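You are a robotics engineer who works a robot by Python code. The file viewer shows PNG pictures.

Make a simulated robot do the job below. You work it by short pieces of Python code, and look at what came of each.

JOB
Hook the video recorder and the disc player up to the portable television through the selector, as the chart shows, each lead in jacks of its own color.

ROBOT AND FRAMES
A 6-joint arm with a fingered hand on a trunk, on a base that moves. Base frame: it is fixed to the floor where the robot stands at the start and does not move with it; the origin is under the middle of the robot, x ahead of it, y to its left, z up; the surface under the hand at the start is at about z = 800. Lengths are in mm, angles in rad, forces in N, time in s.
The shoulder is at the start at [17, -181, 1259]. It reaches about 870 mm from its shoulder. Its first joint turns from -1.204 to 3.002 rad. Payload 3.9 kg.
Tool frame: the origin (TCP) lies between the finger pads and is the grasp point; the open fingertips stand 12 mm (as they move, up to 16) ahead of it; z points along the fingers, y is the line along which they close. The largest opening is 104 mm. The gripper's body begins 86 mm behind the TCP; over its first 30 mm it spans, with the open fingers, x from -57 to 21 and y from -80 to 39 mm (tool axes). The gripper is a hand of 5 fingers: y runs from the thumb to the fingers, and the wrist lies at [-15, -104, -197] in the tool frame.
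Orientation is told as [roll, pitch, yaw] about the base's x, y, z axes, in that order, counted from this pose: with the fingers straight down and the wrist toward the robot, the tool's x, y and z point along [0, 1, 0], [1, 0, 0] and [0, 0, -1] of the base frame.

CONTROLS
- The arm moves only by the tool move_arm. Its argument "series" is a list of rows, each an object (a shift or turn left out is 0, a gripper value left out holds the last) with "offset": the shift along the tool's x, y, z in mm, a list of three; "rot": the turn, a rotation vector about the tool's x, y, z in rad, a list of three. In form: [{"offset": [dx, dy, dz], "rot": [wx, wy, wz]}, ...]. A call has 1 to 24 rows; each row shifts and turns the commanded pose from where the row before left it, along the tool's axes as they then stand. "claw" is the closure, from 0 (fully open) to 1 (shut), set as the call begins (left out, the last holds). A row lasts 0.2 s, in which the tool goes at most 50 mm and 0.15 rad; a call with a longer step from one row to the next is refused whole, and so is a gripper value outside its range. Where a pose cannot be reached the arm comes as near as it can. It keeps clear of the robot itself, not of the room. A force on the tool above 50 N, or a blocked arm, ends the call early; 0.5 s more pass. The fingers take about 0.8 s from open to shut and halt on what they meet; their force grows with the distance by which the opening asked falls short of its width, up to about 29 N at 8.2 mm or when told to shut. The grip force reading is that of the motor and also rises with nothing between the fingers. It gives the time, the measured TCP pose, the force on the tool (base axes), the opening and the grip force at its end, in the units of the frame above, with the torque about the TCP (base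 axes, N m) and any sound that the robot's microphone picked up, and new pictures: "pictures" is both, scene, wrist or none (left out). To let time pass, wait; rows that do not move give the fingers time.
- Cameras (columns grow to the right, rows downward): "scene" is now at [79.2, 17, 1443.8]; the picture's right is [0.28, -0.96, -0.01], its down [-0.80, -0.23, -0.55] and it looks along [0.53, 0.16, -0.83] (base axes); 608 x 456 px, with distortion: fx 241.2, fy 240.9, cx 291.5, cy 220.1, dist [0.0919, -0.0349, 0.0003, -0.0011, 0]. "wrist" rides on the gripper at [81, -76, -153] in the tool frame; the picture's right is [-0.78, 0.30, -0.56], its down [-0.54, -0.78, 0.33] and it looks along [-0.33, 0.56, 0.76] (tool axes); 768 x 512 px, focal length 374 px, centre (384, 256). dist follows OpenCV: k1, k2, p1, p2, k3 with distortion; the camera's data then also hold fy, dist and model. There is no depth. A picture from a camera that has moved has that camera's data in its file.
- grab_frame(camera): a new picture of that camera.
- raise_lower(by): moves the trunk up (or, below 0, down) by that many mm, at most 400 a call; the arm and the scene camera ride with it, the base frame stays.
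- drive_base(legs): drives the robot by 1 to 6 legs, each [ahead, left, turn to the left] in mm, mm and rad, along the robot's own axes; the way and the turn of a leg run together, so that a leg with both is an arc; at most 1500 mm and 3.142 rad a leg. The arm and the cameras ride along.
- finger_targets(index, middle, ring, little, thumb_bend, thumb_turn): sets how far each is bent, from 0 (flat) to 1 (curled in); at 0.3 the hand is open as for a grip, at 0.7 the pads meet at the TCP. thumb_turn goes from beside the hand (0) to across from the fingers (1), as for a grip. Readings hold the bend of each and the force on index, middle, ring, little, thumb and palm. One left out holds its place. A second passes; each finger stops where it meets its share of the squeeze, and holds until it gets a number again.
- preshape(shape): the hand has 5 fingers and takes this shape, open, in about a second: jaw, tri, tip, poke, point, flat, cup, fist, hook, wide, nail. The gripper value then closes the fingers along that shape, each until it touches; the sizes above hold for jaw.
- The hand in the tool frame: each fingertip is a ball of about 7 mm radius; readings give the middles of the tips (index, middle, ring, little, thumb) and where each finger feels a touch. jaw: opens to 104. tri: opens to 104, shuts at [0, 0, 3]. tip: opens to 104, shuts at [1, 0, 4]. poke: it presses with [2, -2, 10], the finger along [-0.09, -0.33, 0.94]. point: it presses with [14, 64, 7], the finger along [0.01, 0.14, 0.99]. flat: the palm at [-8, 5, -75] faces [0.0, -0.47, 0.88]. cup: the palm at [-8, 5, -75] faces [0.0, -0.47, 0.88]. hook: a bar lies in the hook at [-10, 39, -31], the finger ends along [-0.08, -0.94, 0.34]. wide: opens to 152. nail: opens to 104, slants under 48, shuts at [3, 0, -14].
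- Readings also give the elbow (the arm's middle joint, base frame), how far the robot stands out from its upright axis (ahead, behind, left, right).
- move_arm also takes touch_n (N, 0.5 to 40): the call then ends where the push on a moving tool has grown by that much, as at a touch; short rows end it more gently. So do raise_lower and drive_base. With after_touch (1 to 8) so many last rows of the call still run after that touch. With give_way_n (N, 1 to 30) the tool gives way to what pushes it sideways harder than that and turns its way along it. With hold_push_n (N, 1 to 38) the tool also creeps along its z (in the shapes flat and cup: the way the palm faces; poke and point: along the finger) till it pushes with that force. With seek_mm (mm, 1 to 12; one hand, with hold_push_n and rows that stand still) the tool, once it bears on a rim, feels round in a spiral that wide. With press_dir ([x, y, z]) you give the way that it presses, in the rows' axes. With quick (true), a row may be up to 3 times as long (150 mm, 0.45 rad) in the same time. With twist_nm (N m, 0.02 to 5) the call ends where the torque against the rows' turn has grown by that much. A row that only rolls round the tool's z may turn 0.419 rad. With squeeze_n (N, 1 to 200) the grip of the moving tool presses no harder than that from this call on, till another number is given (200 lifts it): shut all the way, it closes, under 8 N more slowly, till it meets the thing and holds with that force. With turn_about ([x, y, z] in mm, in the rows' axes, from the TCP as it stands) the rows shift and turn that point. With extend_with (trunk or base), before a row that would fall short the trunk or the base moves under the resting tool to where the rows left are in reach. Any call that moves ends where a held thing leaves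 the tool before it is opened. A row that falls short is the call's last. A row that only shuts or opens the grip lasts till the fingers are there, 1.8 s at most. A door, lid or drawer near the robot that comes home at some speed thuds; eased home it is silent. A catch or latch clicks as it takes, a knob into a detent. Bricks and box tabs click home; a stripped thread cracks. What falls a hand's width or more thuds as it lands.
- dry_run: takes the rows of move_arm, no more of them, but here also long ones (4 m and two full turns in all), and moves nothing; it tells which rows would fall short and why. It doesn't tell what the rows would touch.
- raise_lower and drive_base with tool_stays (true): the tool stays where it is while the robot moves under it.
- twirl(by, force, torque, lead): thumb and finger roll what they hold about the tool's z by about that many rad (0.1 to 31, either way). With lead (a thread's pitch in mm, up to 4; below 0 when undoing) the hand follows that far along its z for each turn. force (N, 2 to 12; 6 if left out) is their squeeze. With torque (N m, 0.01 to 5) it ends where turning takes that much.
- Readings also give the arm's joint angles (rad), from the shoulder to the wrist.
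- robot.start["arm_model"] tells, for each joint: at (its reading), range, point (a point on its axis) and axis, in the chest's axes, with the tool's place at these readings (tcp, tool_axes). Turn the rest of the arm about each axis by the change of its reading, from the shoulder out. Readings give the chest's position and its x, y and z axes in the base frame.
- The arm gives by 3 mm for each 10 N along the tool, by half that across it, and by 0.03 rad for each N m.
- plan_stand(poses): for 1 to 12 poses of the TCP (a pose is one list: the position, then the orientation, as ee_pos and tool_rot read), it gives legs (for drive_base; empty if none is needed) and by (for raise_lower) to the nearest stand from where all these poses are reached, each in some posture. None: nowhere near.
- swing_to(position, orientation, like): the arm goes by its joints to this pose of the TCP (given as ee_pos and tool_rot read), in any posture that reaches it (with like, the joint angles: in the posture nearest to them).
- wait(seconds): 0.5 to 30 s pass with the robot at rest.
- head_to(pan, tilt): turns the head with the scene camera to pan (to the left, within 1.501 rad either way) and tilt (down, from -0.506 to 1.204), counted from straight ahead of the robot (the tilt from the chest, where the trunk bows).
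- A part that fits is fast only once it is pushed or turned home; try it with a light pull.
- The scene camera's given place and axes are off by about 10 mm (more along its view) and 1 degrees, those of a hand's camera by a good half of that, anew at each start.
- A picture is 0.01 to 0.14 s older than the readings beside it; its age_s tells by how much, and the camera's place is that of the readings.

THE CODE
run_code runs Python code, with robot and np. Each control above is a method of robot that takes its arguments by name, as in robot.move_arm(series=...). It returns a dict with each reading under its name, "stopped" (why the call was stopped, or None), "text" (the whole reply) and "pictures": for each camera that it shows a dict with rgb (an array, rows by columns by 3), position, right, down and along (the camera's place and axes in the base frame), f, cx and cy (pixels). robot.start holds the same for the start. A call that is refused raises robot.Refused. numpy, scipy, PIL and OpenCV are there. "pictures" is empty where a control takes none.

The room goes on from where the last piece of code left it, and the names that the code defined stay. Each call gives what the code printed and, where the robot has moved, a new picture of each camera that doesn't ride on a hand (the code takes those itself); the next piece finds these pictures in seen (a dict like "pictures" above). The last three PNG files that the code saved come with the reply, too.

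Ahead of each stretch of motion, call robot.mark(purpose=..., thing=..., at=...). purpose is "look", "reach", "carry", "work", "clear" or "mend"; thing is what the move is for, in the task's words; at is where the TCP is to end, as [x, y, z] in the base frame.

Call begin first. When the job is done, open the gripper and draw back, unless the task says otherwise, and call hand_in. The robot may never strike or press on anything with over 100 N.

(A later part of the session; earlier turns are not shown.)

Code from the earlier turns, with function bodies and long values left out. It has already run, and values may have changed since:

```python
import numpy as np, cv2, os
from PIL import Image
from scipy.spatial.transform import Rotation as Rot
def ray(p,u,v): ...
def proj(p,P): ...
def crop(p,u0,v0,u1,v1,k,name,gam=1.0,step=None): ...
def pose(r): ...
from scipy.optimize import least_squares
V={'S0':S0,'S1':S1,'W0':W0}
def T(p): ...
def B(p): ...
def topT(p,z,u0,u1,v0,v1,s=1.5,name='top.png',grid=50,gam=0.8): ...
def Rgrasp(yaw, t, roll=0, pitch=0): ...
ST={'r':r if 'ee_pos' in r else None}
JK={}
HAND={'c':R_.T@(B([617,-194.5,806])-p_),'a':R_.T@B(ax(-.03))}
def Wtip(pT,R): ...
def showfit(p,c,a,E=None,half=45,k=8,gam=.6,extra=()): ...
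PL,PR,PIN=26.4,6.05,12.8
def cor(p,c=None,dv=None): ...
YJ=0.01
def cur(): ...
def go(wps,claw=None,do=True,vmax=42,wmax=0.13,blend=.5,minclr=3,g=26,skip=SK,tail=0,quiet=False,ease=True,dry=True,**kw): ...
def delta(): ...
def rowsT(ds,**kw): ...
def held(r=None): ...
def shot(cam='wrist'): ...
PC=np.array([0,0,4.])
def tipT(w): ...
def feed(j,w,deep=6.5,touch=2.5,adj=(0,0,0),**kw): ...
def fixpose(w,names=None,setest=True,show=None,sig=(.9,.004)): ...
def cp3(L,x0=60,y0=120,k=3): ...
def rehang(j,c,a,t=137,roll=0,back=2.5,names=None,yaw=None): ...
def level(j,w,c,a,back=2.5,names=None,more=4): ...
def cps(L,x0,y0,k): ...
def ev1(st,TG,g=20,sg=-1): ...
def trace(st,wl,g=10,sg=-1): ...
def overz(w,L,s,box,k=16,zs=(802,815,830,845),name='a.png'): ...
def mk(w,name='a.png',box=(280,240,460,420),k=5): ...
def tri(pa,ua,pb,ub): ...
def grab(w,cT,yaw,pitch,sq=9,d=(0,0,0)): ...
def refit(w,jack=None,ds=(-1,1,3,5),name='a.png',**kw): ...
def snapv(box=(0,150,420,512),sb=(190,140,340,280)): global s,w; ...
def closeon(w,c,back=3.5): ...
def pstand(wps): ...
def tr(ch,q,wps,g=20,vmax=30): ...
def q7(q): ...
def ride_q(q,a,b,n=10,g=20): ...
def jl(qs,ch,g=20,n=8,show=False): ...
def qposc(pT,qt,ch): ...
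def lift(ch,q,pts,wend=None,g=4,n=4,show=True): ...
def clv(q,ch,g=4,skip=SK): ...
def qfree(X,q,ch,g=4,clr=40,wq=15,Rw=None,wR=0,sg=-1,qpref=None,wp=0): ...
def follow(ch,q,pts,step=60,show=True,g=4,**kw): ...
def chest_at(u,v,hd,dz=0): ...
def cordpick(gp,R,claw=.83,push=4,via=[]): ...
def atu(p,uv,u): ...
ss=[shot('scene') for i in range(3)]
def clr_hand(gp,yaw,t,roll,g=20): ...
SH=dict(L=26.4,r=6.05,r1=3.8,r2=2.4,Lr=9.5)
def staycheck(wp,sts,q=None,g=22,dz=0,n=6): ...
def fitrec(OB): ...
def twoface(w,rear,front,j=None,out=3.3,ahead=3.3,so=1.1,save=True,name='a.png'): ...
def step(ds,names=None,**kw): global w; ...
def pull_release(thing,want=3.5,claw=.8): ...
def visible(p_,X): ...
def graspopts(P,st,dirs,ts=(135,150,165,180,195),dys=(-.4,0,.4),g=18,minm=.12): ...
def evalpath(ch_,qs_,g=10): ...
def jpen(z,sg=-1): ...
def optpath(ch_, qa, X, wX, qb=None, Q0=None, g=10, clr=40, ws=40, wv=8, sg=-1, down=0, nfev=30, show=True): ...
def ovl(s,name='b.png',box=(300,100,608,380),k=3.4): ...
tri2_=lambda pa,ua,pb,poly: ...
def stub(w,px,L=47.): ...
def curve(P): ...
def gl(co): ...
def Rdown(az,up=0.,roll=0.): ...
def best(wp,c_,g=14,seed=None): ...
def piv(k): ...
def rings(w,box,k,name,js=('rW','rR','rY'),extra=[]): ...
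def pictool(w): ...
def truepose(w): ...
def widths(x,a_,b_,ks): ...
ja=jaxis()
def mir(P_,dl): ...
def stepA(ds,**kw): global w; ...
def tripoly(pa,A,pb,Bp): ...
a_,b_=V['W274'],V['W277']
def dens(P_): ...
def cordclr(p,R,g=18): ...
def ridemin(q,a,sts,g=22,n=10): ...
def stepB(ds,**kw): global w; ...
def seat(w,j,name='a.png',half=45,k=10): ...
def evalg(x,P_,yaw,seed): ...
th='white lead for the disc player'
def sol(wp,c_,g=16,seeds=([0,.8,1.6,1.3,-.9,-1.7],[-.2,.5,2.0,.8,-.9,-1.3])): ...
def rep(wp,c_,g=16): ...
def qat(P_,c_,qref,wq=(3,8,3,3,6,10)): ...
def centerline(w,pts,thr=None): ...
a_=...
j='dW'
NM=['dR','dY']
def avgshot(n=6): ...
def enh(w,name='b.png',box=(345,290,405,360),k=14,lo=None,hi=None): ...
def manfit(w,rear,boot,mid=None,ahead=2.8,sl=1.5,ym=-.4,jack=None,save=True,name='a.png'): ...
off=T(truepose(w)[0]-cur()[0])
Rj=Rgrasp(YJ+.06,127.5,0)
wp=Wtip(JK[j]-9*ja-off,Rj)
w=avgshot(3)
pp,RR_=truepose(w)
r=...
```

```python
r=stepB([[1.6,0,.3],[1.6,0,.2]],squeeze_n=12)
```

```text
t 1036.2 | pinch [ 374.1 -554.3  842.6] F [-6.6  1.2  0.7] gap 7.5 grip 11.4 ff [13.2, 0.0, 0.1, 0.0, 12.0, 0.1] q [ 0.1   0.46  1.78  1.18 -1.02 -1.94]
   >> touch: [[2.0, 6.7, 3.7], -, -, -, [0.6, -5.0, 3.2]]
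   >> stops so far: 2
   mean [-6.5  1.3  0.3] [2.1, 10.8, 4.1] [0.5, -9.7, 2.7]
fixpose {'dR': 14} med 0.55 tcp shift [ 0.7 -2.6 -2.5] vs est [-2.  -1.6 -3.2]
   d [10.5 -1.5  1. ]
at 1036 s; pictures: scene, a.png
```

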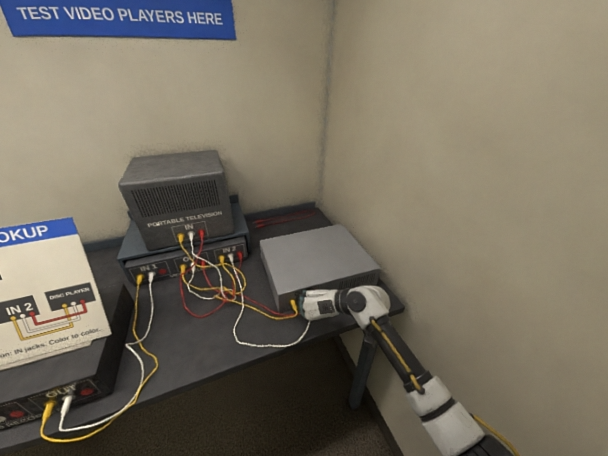

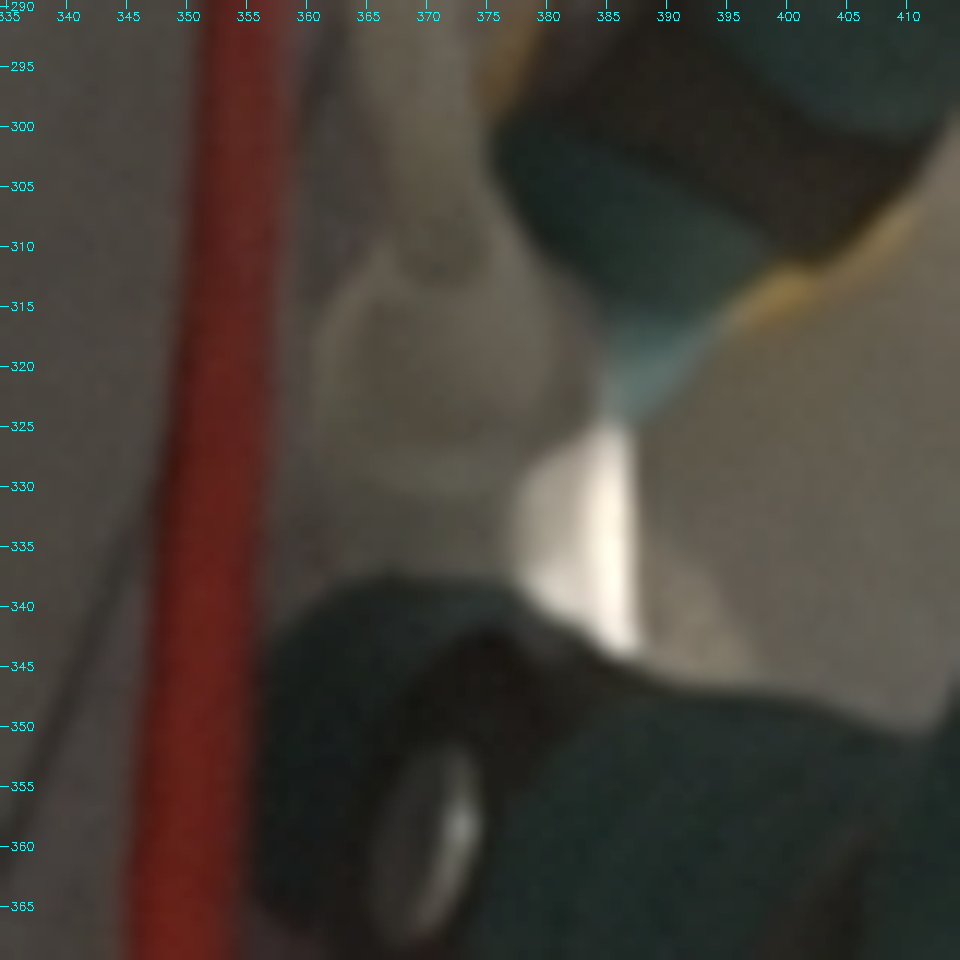

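```python
r=stepB([[1.3,.2,0],[1.3,.2,0]],squeeze_n=12)
```

```text
t 1037.1 | pinch [ 377.  -555.2  842.5] F [-6.5  0.6  0.1] gap 7.5 grip 11.9 ff [13.0, 0.1, 0.0, 0.0, 12.1, 0.1] q [ 0.11  0.45  1.78  1.18 -1.02 -1.94]
   >> touch: [[2.4, 6.7, 4.2], -, -, -, [1.4, -5.0, 3.3]]
   >> stops so far: 2
   mean [-6.8  0.9  0.2] [1.9, 12.1, 4.0] [0.5, -9.7, 2.7]
fixpose {'dR': 13} med 0.36 tcp shift [ 0.2 -1.2 -2.7] vs est [-2.2 -1.5 -3.5]
   d [ 8.1 -2.   1.3]
at 1037 s; pictures: scene, a.png
```

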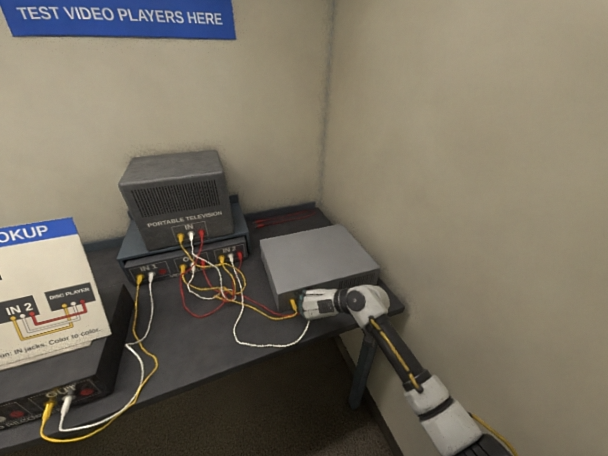

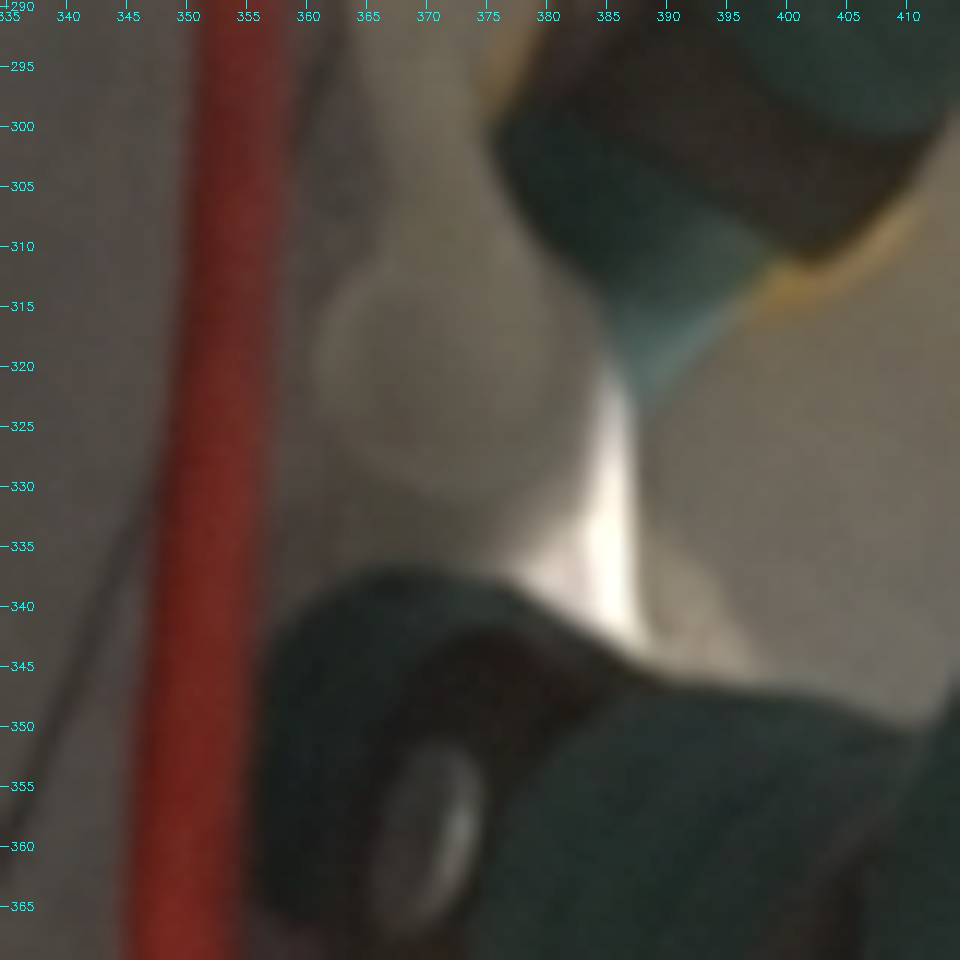

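```python
names=[n for n in V if n[0]=='W'][-14:];print([(n,V[n]['r']['t']) for n in names])
sel=[[n for n in names if abs(V[n]['r']['t']-t_)<.2][-1] for t_ in(1033.2,1034.2,1035.3,1036.2,1037.1)]
Image.fromarray(np.hstack([crop(V[n],300,280,420,480,3.2,None,.7,step=20) for n in sel])).save('a.png')
s=shot('scene');sn=[n for n in V if n[0]=='S'][-6:];print([(n,V[n]['r']['t']) for n in sn])
print(seen['scene']['position'],s['position'])
topT(s,890,350,720,-880,-430,s=2.2,name='b.png',grid=50)
```

```text
[('W351', 1030.2), ('W352', 1030.2), ('W353', 1030.2), ('W354', 1031.4), ('W355', 1031.4), ('W356', 1031.4), ('W357', 1031.4), ('W358', 1033.2), ('W359', 1033.2), ('W360', 1033.2), ('W361', 1034.2), ('W362', 1035.3), ('W363', 1036.2), ('W364', 1037.1)]
[('S104', 991.8), ('S105', 993.2), ('S106', 995.0), ('S107', 999.0), ('S108', 1019.1), ('S109', 1037.1)]
[  24.4 -373.5 1479.6] [  24.4 -373.5 1479.6]
at 1037 s; pictures: a.png, b.png
```

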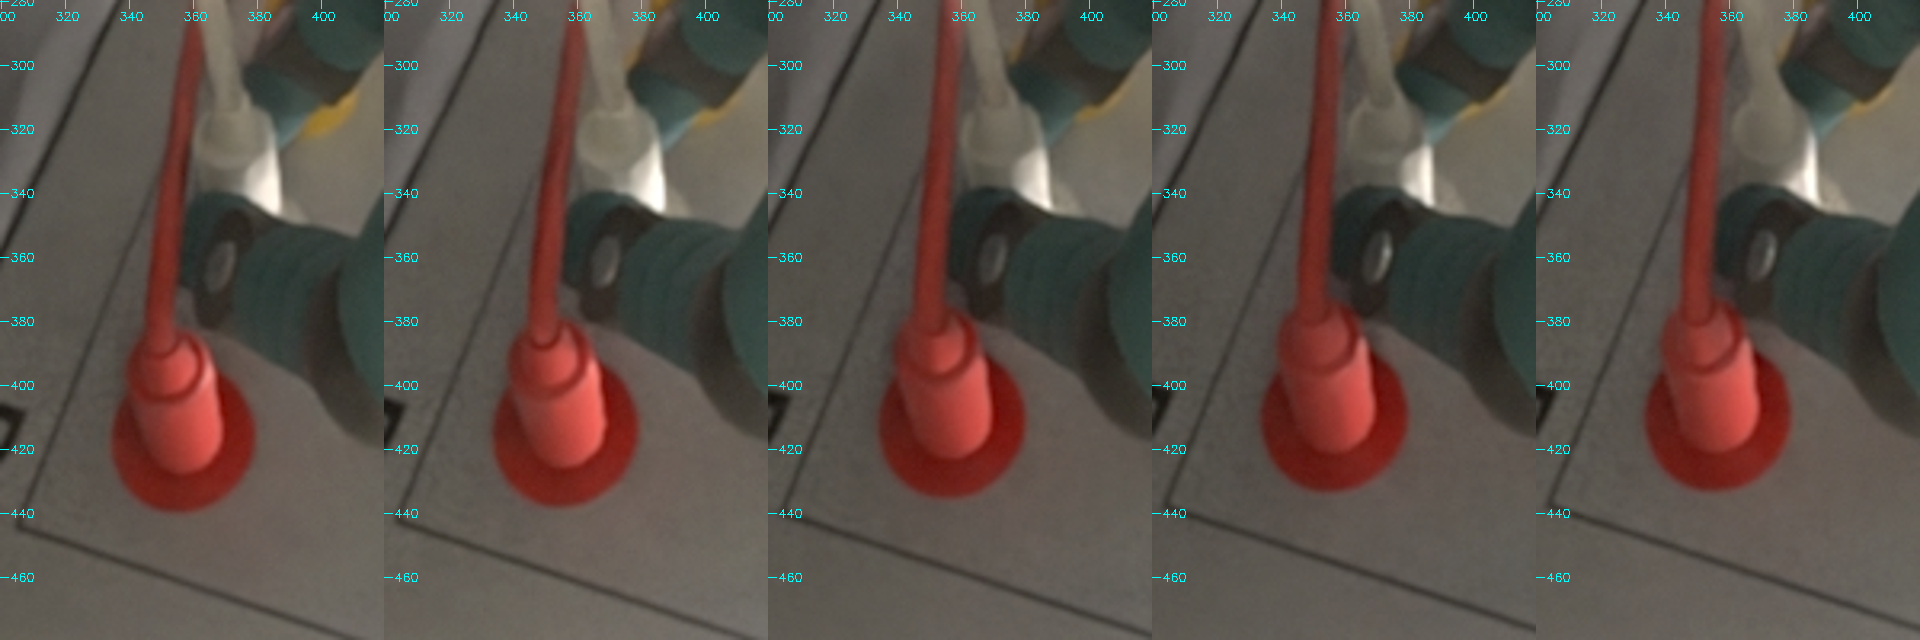

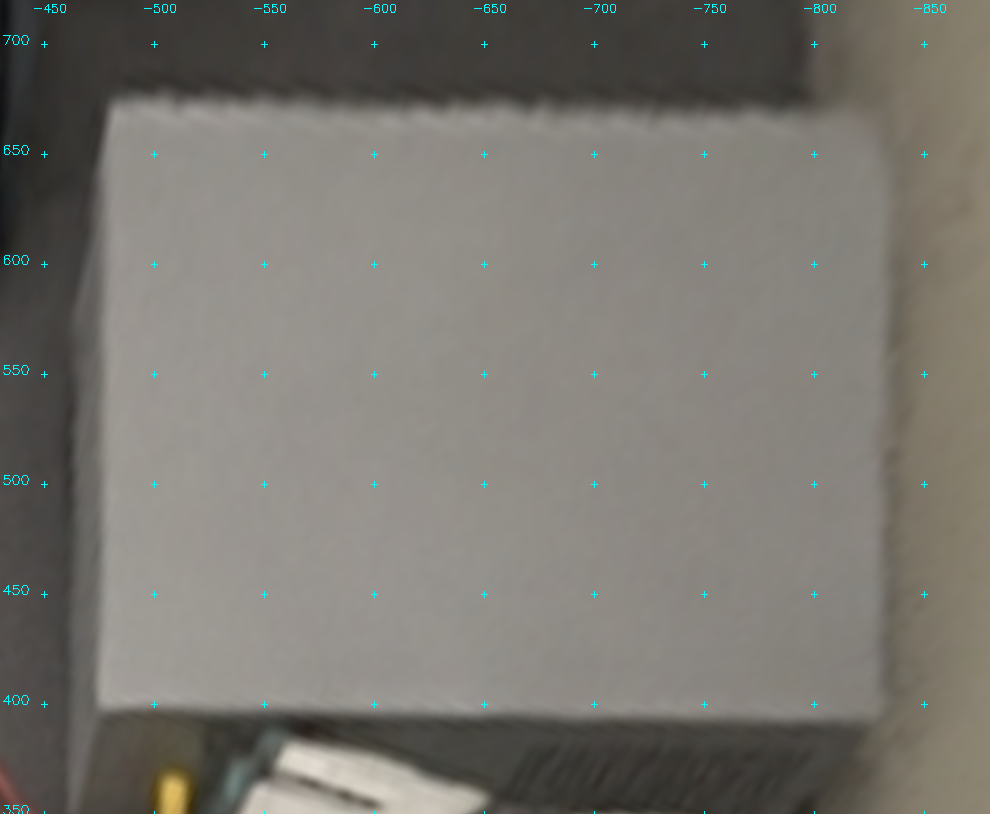

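```python
seenT=set();L_=[]
for n,p_ in V.items():
    r_=p_.get('r') if isinstance(p_,dict) else None
    if r_ is None or r_['t'] in seenT: continue
    seenT.add(r_['t']);L_.append((r_['t'],n,r_))
L_.sort(key=lambda x:x[0])
for i,(t_,n,r_) in enumerate(L_):
    p_,R_=pose(r_);pz=T(p_+R_@PC)
    if (340<pz[0]<400 and -610<pz[1]<-510 and pz[2]<860) or 'snap' in r_['text']:
        print(t_,n,pz.round(1),T(r_.get('mean force') or r_['force']).round(1),r_['finger_force'],'SNAP' if 'snap' in r_['text'] else '')
```

```text
76.0 W35 [ 662.  -259.5  843.1] [-12.2  -0.3   1.6] 12.9 SNAP
153.6 W63 [ 667.1 -394.7  841.5] [-10.3   2.5  -0.6] 12.7 SNAP
177.9 W70 [ 662.8 -328.   842.9] [-10.6   0.6   0.3] 13.0 SNAP
242.0 W89 [ 342.3 -592.3  847.1] [ 1.3 -1.   0. ] 3.4 
244.6 W90 [ 362.6 -589.5  845.2] [-1.1 -0.   0.5] 7.5 
245.7 W91 [ 365.5 -591.8  846.3] [-1.5  0.6  0. ] 9.0 
247.9 W92 [ 364.7 -590.8  844. ] [ 0.2  0.5 -0.6] 0.1 
252.2 W93 [ 371.6 -591.4  841.7] [-9.6  0.6  0.4] 12.9 SNAP
254.5 W94 [ 367.1 -592.   841.7] [1.1 0.1 0.6] 0.0 
273.8 W98 [ 341.1 -525.5  841.8] [ 0.5 -0.3 -0.4] 3.7 
276.5 W100 [ 365.2 -521.1  848.7] [ 1.2 -0.4  1. ] 0.8 
279.5 W101 [ 361.2 -520.7  834.7] [ 0.4 -0.1 -0.7] 0.1 
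283.5 W102 [ 363.3 -524.3  842.3] [-2.1  1.4 -0.8] 9.0 
285.6 W103 [ 373.  -522.1  844. ] [-8.5  1.5 -0.5] 12.6 SNAP
288.1 S21 [ 367.8 -524.   843.2] [ 0.8  0.  -0.3] 0.0 
344.7 W125 [ 662.1 -225.6  840.8] [-9.4 -0.6  0. ] 12.4 SNAP
429.1 W152 [ 687.3 -210.1  959.8] [-7.7  0.3  0.4] 12.1 SNAP
529.7 W176 [ 690.4 -278.   956.6] [-8.3  1.2 -0.3] 12.3 SNAP
583.8 W195 [ 689.9 -243.9  954.7] [-7.3  1.  -0.1] 12.5 SNAP
727.7 W244 [657.4 -57.5 843. ] [-8.4 -1.5  1. ] 12.7 SNAP
758.0 W255 [310.   60.6 844.9] [-9.7  4.1  1.4] 11.6 SNAP
855.7 W289 [313.4  29.9 837.3] [-6.6 -1.7 -2. ] 13.0 SNAP
886.1 W300 [661.7 -91.8 848.4] [-8.2 -0.2  1.1] 12.6 SNAP
1016.0 W340 [ 660.9 -359.4  847.6] [-8.3  0.4  2. ] 12.3 SNAP
1031.4 W354 [ 348.7 -554.1  840.9] [ 0.6 -0.5 -0.4] 4.1 
1033.2 W358 [ 363.3 -554.6  843. ] [-2.   0.5  0.1] 4.9 
1034.2 W361 [ 366.9 -554.8  842. ] [-2.6 -0.4 -0.6] 9.8 
1035.3 W362 [ 370.8 -555.1  842.6] [-6.3  0.   0.8] 11.8 
1036.2 W363 [ 374.1 -554.3  842.6] [-6.5  1.3  0.3] 11.4 
1037.1 W364 [ 377.  -555.2  842.5] [-6.8  0.9  0.2] 11.9
at 1037 s; pictures: none, as the robot has not moved
```

```python
def facemap(w,u,v0=-700,v1=-500,z0=800,z1=890,s=4):
    cp=cor(w,dv=np.zeros(6));H=int((z1-z0)*s);W_=int((v1-v0)*s);r_,c_=np.mgrid[0:H,0:W_]
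    uv=proj(cp,B(np.stack([np.full(r_.shape,u,float),v1-c_/s,z1-r_/s],-1).reshape(-1,3))).reshape(H,W_,2).astype(np.float32)
    return cv2.remap(w['rgb'],uv[...,0],uv[...,1],cv2.INTER_CUBIC)
Image.fromarray(np.hstack([V[n]['rgb'] for n in('W358','W364')])).save('a.png')
g0=cv2.cvtColor(V['W361']['rgb'],cv2.COLOR_RGB2GRAY)
mask=np.zeros_like(g0);cv2.fillPoly(mask,[np.array([(330,200),(300,330),(335,345),(335,400),(400,440),(440,450),(430,511),(180,511)])],255)
pts=cv2.goodFeaturesToTrack(g0,60,.02,6,mask=mask)
K_=np.array([[374,0,384],[0,374,256],[0,0,1.]]);cp0=cor(V['W361'])
X_=[]
for x,y in pts[:,0]:
    o,d=ray(cp0,x,y);X_.append(o+d*((385.3-T(o)[0])/T(d)[0]))
X_=np.array(X_)
for n in('W354','W358','W361','W362','W363','W364'):
    g1=cv2.cvtColor(V[n]['rgb'],cv2.COLOR_RGB2GRAY);g1=np.clip(g1*(g0[mask>0].mean()/g1[mask>0].mean()),0,255).astype(np.uint8)
    p1,stt,er=cv2.calcOpticalFlowPyrLK(g0,g1,pts,None,winSize=(15,15),maxLevel=2);ok=(stt[:,0]>0)
    def f(x): return np.r_[((proj(cor(V[n],dv=x),X_[ok])-p1[ok,0])/.3).ravel(),x[:3]/5,x[3:]/.006]
    o=least_squares(f,np.zeros(6),loss='cauchy',x_scale=[1,1,1,.003,.003,.003]);w_=dict(V[n]);w_['dv']=o.x;pp,RR_=truepose(w_);pr,Rr=pose(V[n]['r'])
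    print(n,V[n]['r']['t'],ok.sum(),'pinch rel. to panel',T(pp+RR_@PC).round(1),'reading',T(pr+Rr@PC).round(1),np.median(np.abs(f(o.x)[:-6])*.3).round(2))
```

```text
W354 1031.4 60 pinch rel. to panel [ 348.9 -555.8  840.3] reading [ 348.7 -554.1  840.9] 0.31
W358 1033.2 60 pinch rel. to panel [ 362.3 -557.1  841.2] reading [ 363.3 -554.6  843. ] 0.12
W361 1034.2 60 pinch rel. to panel [ 366.  -556.9  841.1] reading [ 366.9 -554.8  842. ] 0.0
W362 1035.3 60 pinch rel. to panel [ 368.3 -557.7  840.8] reading [ 370.8 -555.1  842.6] 0.1
W363 1036.2 60 pinch rel. to panel [ 369.  -558.3  841.1] reading [ 374.1 -554.3  842.6] 0.09
W364 1037.1 60 pinch rel. to panel [ 369.  -558.4  841.1] reading [ 377.  -555.2  842.5] 0.08
at 1037 s; pictures: a.png
```

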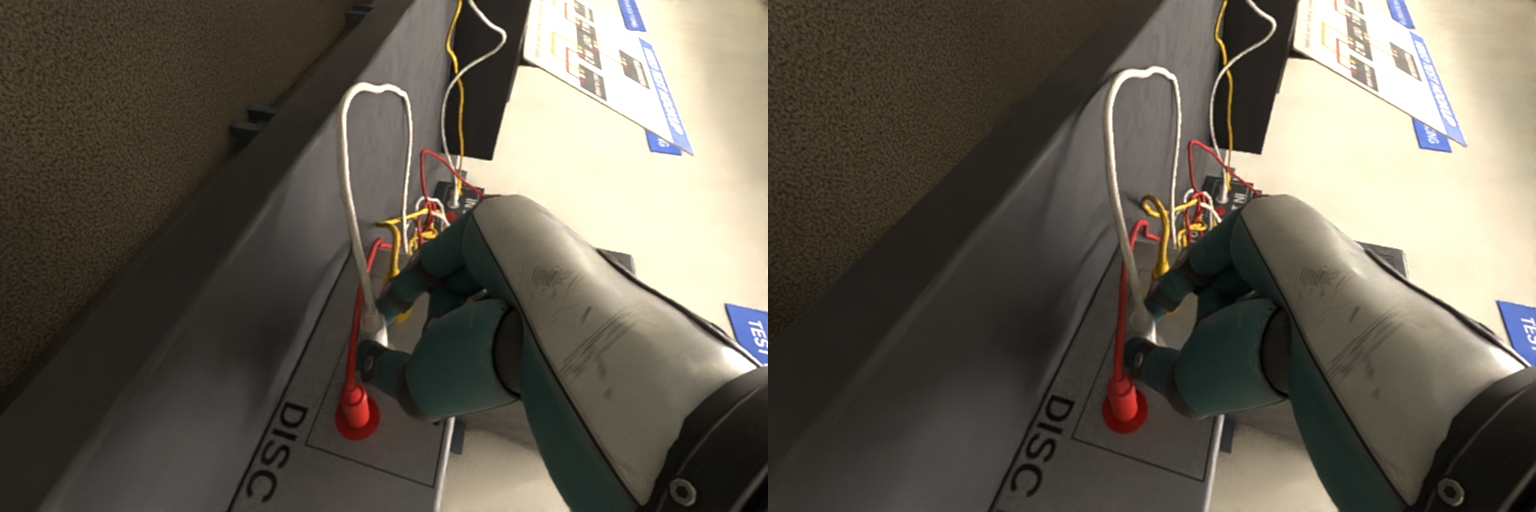

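```python
def panelpose(w_):
    g1=cv2.cvtColor(w_['rgb'],cv2.COLOR_RGB2GRAY);g1=np.clip(g1*(g0[mask>0].mean()/g1[mask>0].mean()),0,255).astype(np.uint8)
    p1,stt,er=cv2.calcOpticalFlowPyrLK(g0,g1,pts,None,winSize=(15,15),maxLevel=2);ok=(stt[:,0]>0)
    def f(x): return np.r_[((proj(cor(w_,dv=x),X_[ok])-p1[ok,0])/.3).ravel(),x[:3]/12,x[3:]/.02]
    o=least_squares(f,np.zeros(6),loss='cauchy',x_scale=[1,1,1,.003,.003,.003]);w_['dv']=o.x;pp,RR_=truepose(w_);pr,Rr=pose(w_['r'])
    print('pinch-jack (panel)',(T(pp+RR_@PC)-JK['dW']).round(1),'slide',(T(pr+Rr@PC)-T(pp+RR_@PC)).round(1),'rot',T(Rot.from_matrix(Rr@RR_.T).as_rotvec()).round(3))
w=avgshot(8);panelpose(w);seat(w,'dW','a.png',half=40,k=11);enh(w,lo=35,hi=95)
cp=cor(w)
for s_ in(26.4,27.7,29,31,37.2,39): print(s_,proj(cp,B(JK['dW']-s_*ja)).round(1))
Image.fromarray(np.hstack([seat(w,'dW',None,half=40,k=10),seat(w,'dR',None,half=40,k=10)])).save('a.png')
```

```text
pinch-jack (panel) [-16.6  -0.1   0.1] slide [8.2 3.2 1.3] rot [-0.001 -0.003 -0.016]
26.4 [[375.5 322.7]]
27.7 [[375.5 321.3]]
29 [[375.4 319.9]]
31 [[375.2 317.7]]
37.2 [[374.8 310.8]]
39 [[374.7 308.7]]
at 1037 s; pictures: b.png, a.png
```

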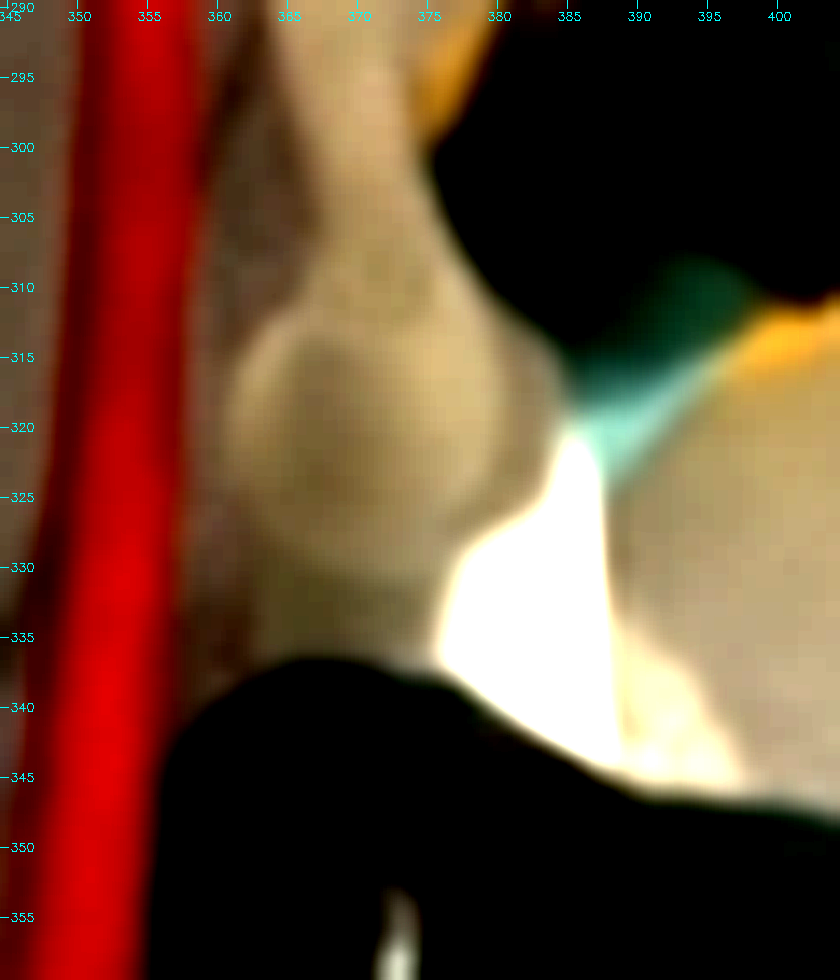

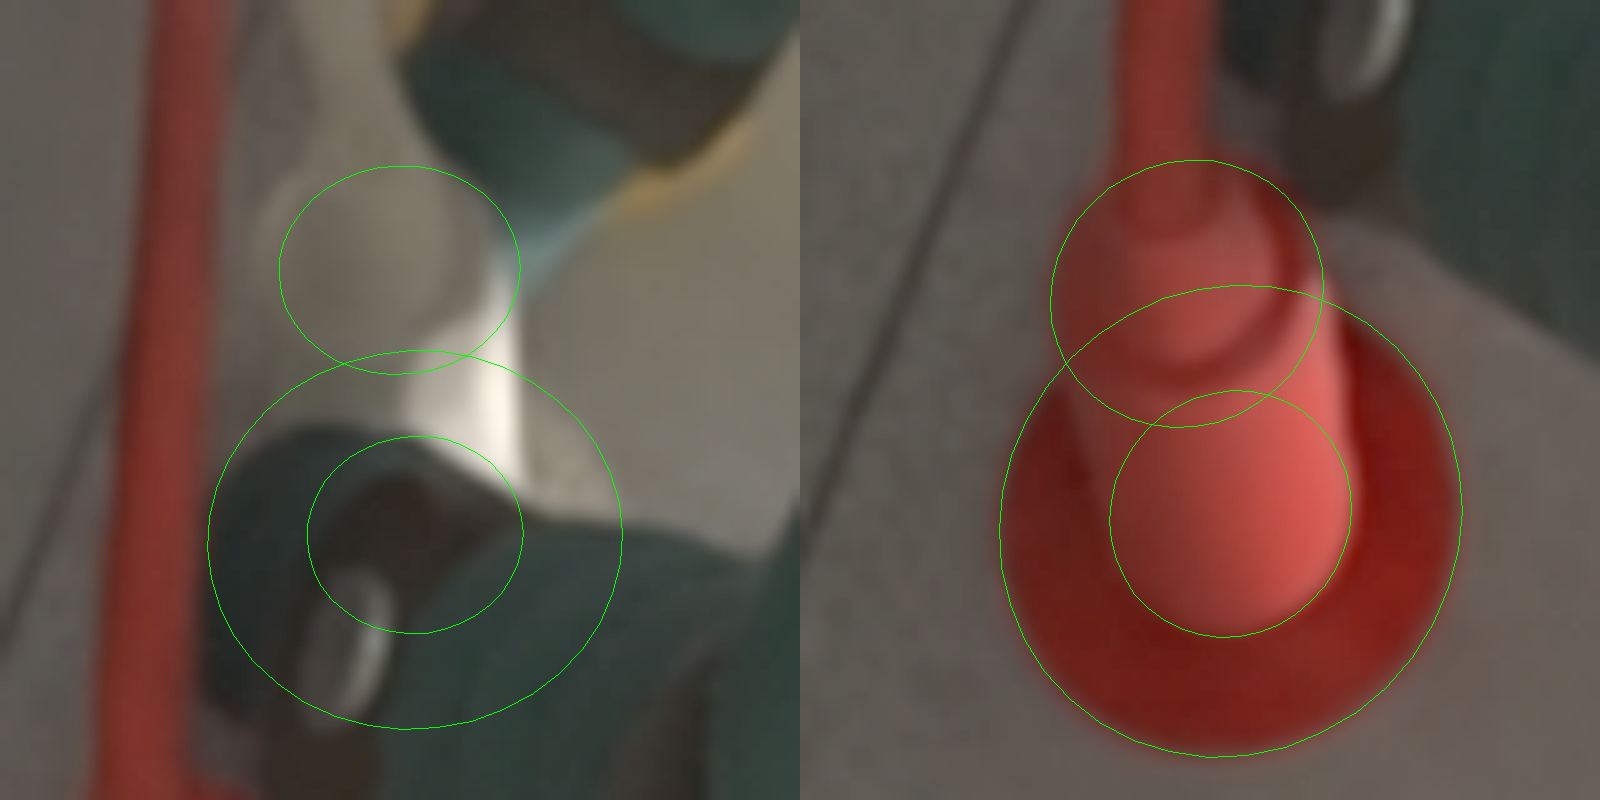

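```python
robot.mark(purpose='work',thing=th+', press home in the disc player',at=(pose(ST['r'])[0]+B(3*ja)).tolist())
r=rowsT([[-3.5,.2,.8],[0,0,0],[9,-.1,0],[0,0,0],[0,0,0]],squeeze_n=12);print(T(r['mean force']).round(1))
w=avgshot(4);panelpose(w);Image.fromarray(np.hstack([seat(w,'dW',None,half=40,k=10),seat(w,'dR',None,half=40,k=10)])).save('a.png')
```

```text
t 1038.3 | pinch [ 384.2 -554.8  844. ] F [-6.8  0.9 -1. ] gap 7.4 grip 12.1 ff [13.5, 0.0, 0.0, 0.0, 11.6, 0.0] q [ 0.13  0.44  1.76  1.18 -1.03 -1.94]
   >> touch: [[2.4, 8.5, 4.1], -, -, -, [1.2, -4.2, 3.7]]
   >> stops so far: 2
[-6.4  1.8 -1.2]
pinch-jack (panel) [-16.2  -0.4   1.4] slide [15.   4.   1.5] rot [ 0.    -0.013 -0.027]
at 1038 s; pictures: scene, a.png
```

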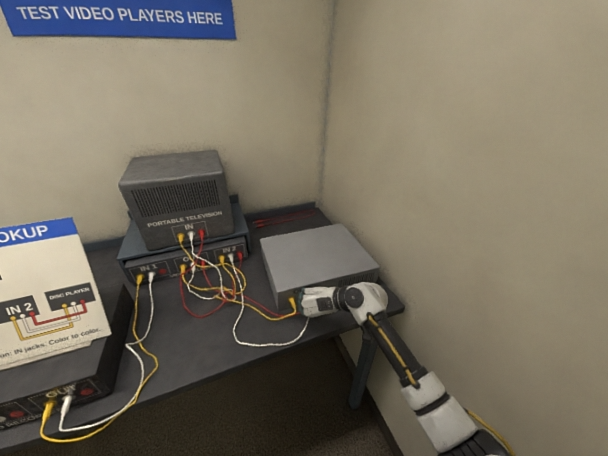

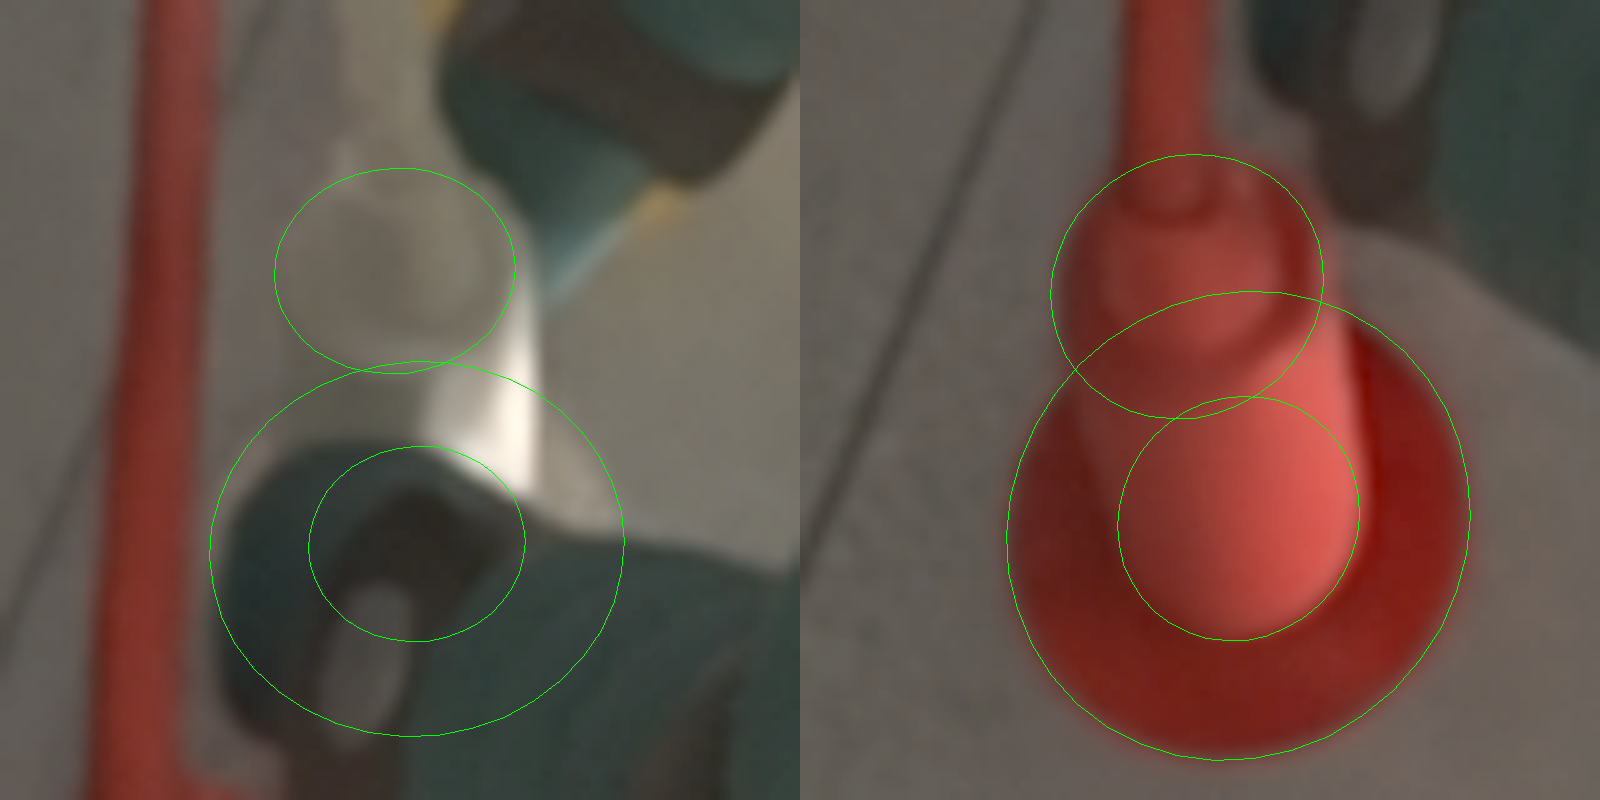

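```python
for i,(t_,n,r_) in enumerate(L_):
    if 'snap' in r_['text']:
        for t2,n2,r2 in L_[i-3:i+2]:
            p_,R_=pose(r2);print('  ',t2,n2,T(p_+R_@PC).round(1),T(r2.get('mean force') or r2['force']).round(1),'m' if r2.get('mean force') else ' ',r2['finger_force'],'SNAP' if 'snap' in r2['text'] else '')
        print()
Image.fromarray(np.vstack([np.hstack([V[n]['rgb'] for n in('W90','W93')]),np.hstack([V[n]['rgb'] for n in('W102','W103')])])).save('a.png')
```

```text
68.1 W32 [ 662.2 -192.   842.2] [-12.8   0.1  -1.9]   11.5 
   72.4 W33 [ 653.6 -260.7  844.3] [-0.5 -0.6 -0.7]   0.0 
   74.3 W34 [ 654.5 -259.6  841.2] [0.4 0.1 0.1] m 7.2 
   76.0 W35 [ 662.  -259.5  843.1] [-12.2  -0.3   1.6]   12.9 SNAP
   78.3 S7 [ 655.2 -261.2  843. ] [0.8 0.2 0.2] m 0.0 

   147.7 W60 [ 656.4 -393.9  844.9] [-2.3  2.1 -0.2]   9.3 
   149.5 W61 [ 653.9 -394.7  839.7] [-0.3  1.1 -0.1]   0.1 
   152.9 W62 [ 663.2 -395.8  841. ] [-17.1   4.9   1.8]   12.3 
   153.6 W63 [ 667.1 -394.7  841.5] [-10.3   2.5  -0.6]   12.7 SNAP
   155.8 W64 [ 662.  -394.9  840.5] [ 1.  -0.2 -0. ] m 0.0 

   169.8 W67 [ 650.8 -327.5  847. ] [-0.4 -0.4  0.4]   6.2 
   170.7 W68 [ 653.3 -328.1  846.9] [-2.1  0.1  0.7]   9.3 
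   172.8 W69 [ 653.6 -325.8  838.3] [1.  0.  0.3]   0.1 
   177.9 W70 [ 662.8 -328.   842.9] [-10.6   0.6   0.3]   13.0 SNAP
   180.5 W71 [ 658.1 -327.5  843.3] [ 1.1 -0.2 -0.2] m 0.1 

   244.6 W90 [ 362.6 -589.5  845.2] [-1.1 -0.   0.5]   7.5 
   245.7 W91 [ 365.5 -591.8  846.3] [-1.5  0.6  0. ]   9.0 
   247.9 W92 [ 364.7 -590.8  844. ] [ 0.2  0.5 -0.6]   0.1 
   252.2 W93 [ 371.6 -591.4  841.7] [-9.6  0.6  0.4]   12.9 SNAP
   254.5 W94 [ 367.1 -592.   841.7] [1.1 0.1 0.6] m 0.0 

   276.5 W100 [ 365.2 -521.1  848.7] [ 1.2 -0.4  1. ]   0.8 
   279.5 W101 [ 361.2 -520.7  834.7] [ 0.4 -0.1 -0.7]   0.1 
   283.5 W102 [ 363.3 -524.3  842.3] [-2.1  1.4 -0.8]   9.0 
   285.6 W103 [ 373.  -522.1  844. ] [-8.5  1.5 -0.5]   12.6 SNAP
   288.1 S21 [ 367.8 -524.   843.2] [ 0.8  0.  -0.3] m 0.0 

   336.3 W122 [ 654.9 -226.3  844.4] [-2.9  0.1  2.2]   5.3 
   338.3 W123 [ 650.  -227.5  837.1] [-0.6  0.1  0.8]   0.1 
   342.2 W124 [ 650.9 -225.3  841.5] [ 0.9  0.6 -0.5]   9.1 
   344.7 W125 [ 662.1 -225.6  840.8] [-9.4 -0.6  0. ]   12.4 SNAP
   349.3 W126 [ 558.4 -276.   905.3] [ 1.4  0.2 -0.4]   0.1 

   424.0 W149 [ 651.3 -212.5  955.5] [ 0.1  0.1 -0.8]   9.2 
   425.9 W150 [ 663.  -213.1  959.2] [-0.1 -0.6  0. ]   9.2 
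   427.7 W151 [ 676.1 -211.4  957.7] [-2.3  0.3 -0.9]   9.0 
   429.1 W152 [ 687.3 -210.1  959.8] [-7.7  0.3  0.4]   12.1 SNAP
   434.8 W153 [ 438.  -350.4  914.1] [ 0.  -0.2 -0.9]   0.1 

   522.2 W173 [ 682.5 -279.   962. ] [-2.3  0.5  0.4]   5.7 
   523.9 W174 [ 680.8 -279.   956.4] [-0.8  0.6  0. ]   0.0 
   527.8 W175 [ 680.4 -278.8  955. ] [ 2.1 -0.1 -0.3]   9.4 
   529.7 W176 [ 690.4 -278.   956.6] [-8.3  1.2 -0.3]   12.3 SNAP
   534.8 W177 [ 502.9 -274.8  937.5] [ 0.3 -0.1  0.4]   0.1 

   576.5 W192 [ 680.3 -243.4  961.7] [-1.8  0.2  0.1]   6.1 
   578.2 W193 [ 682.8 -244.   956.8] [-0.3 -0.8  1.4]   0.1 
   581.3 W194 [ 681.8 -245.1  954.5] [ 1.3  0.3 -0.5]   9.1 
   583.8 W195 [ 689.9 -243.9  954.7] [-7.3  1.  -0.1]   12.5 SNAP
   588.6 W196 [ 597.9 -262.8 1030.9] [-0.3  0.5 -0.9]   0.0 

   720.0 W241 [656.9 -59.8 845.6] [-7.4  0.3  0.6] m 11.5 
   720.9 W242 [658.6 -60.8 845.7] [-9.9  0.8  2.1] m 10.9 
   724.3 W243 [653.1 -57.8 839.8] [ 0.5 -0.9  0.3]   0.0 
   727.7 W244 [657.4 -57.5 843. ] [-8.4 -1.5  1. ]   12.7 SNAP
   732.5 W245 [ 542.3 -139.5  895.1] [ 0.1  0.7 -0.1]   0.1 

   754.4 W252 [300.   61.7 846. ] [ 2.   0.5 -0.9]   6.6 
   755.8 W253 [304.   61.9 845.6] [-2.9  0.6  0.1] m 9.5 
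   756.9 W254 [307.   62.7 844. ] [-8.8  1.1  1.4] m 11.9 
   758.0 W255 [310.   60.6 844.9] [-9.7  4.1  1.4] m 11.6 SNAP
   760.2 W256 [306.2  60.6 845.7] [0.8 0.6 0. ] m 0.0 

   852.4 W286 [302.3  28.8 837.9] [-3.7 -0.8 -1. ] m 11.7 
   853.5 W287 [307.5  27.6 838.8] [-11.1   0.5  -1. ] m 12.2 
   854.6 W288 [308.   29.2 836.9] [-13.1  -2.3  -1.3] m 13.0 
   855.7 W289 [313.4  29.9 837.3] [-6.6 -1.7 -2. ] m 13.0 SNAP
   860.6 W290 [308.9  30.3 838.9] [ 0.4  0.4 -0.2] m 0.0 

   883.1 W297 [651.9 -93.4 845.1] [-4.   0.3  0.3] m 10.4 
   884.2 W298 [656.4 -92.9 844.4] [-9.9  0.8  2.5] m 11.6 
   885.2 W299 [657.9 -93.6 847. ] [-10.5   1.2   1.4] m 12.1 
   886.1 W300 [661.7 -91.8 848.4] [-8.2 -0.2  1.1] m 12.6 SNAP
   887.7 W301 [657.2 -92.9 849.3] [-0.4  0.1  3.7] m 6.3 

   1012.8 W337 [ 655.4 -361.4  845.9] [-8.3  1.6  1.3] m 11.8 
   1013.8 W338 [ 656.9 -360.4  846.4] [-14.5   1.8   3.4] m 11.9 
   1015.1 W339 [ 658.7 -361.1  846.5] [-10.7   1.2   1. ] m 11.9 
   1016.0 W340 [ 660.9 -359.4  847.6] [-8.3  0.4  2. ] m 12.3 SNAP
   1019.1 W341 [ 657.6 -360.2  848.3] [1.  0.2 0.5] m 0.1
at 1038 s; pictures: a.png
```

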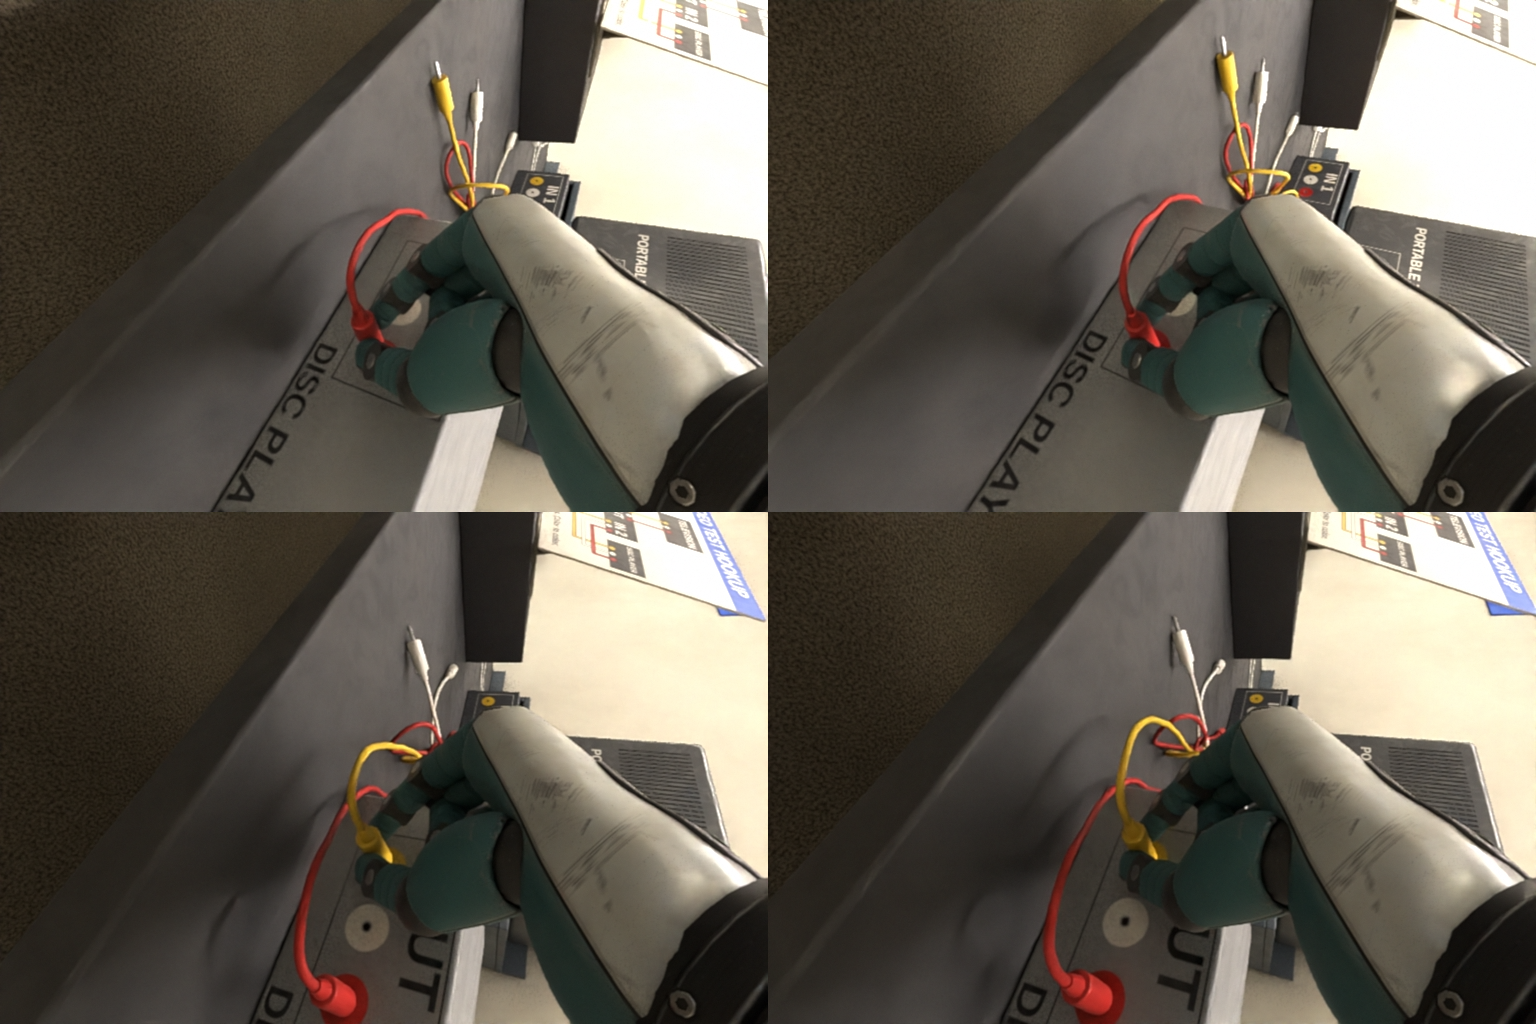

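```python
wl=[n for n in V if n[0]=='W' and V[n]['r']['t']>1022];print([(n,V[n]['r']['t']) for n in wl if int(n[1:])<350])
a_=crop(V['W351'],300,190,440,330,6,None,.6,step=20);b_=crop(w,310,170,450,310,6,None,.6,step=20)
Image.fromarray(np.hstack([a_,b_])).save('a.png')
ss=[shot('scene') for i in range(6)];s=dict(ss[-1]);s['rgb']=np.mean([x['rgb'].astype(float) for x in ss],0).round().astype(np.uint8)
crop(s,170,225,330,355,8,'b.png',.7,step=10)
crop(V['W344'],130,0,400,200,5,'c.png',.6,step=20)
```

```text
Traceback (most recent call last):
  File "code666", line 1, in <module>
    wl=[n for n in V if n[0]=='W' and V[n]['r']['t']>1022];print([(n,V[n]['r']['t']) for n in wl if int(n[1:])<350])
                                      ~~~~^^^^^
KeyError: 'r'
at 1038 s; pictures: none, as the robot has not moved
```

```python
print([(n,t_) for t_,n,r_ in L_ if t_>1020])
a_=crop(V['W351'],300,190,440,330,6,None,.6,step=20);b_=crop(w,310,170,450,310,6,None,.6,step=20)
Image.fromarray(np.hstack([a_,b_])).save('a.png')
def avgscene(n=6):
    ss=[shot('scene') for i in range(n)];s=dict(ss[-1]);s['rgb']=np.mean([x['rgb'].astype(float) for x in ss],0).round().astype(np.uint8);return s
s=avgscene();crop(s,170,225,330,355,8,'b.png',.7,step=10)
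crop(V['W343'],130,0,400,200,5,'c.png',.6,step=20)
```

```text
[('W342', 1021.2), ('W343', 1023.3), ('W344', 1024.1), ('W345', 1026.3), ('W346', 1027.7), ('W347', 1030.2), ('W354', 1031.4), ('W358', 1033.2), ('W361', 1034.2), ('W362', 1035.3), ('W363', 1036.2), ('W364', 1037.1)]
at 1038 s; pictures: a.png, b.png, c.png
```

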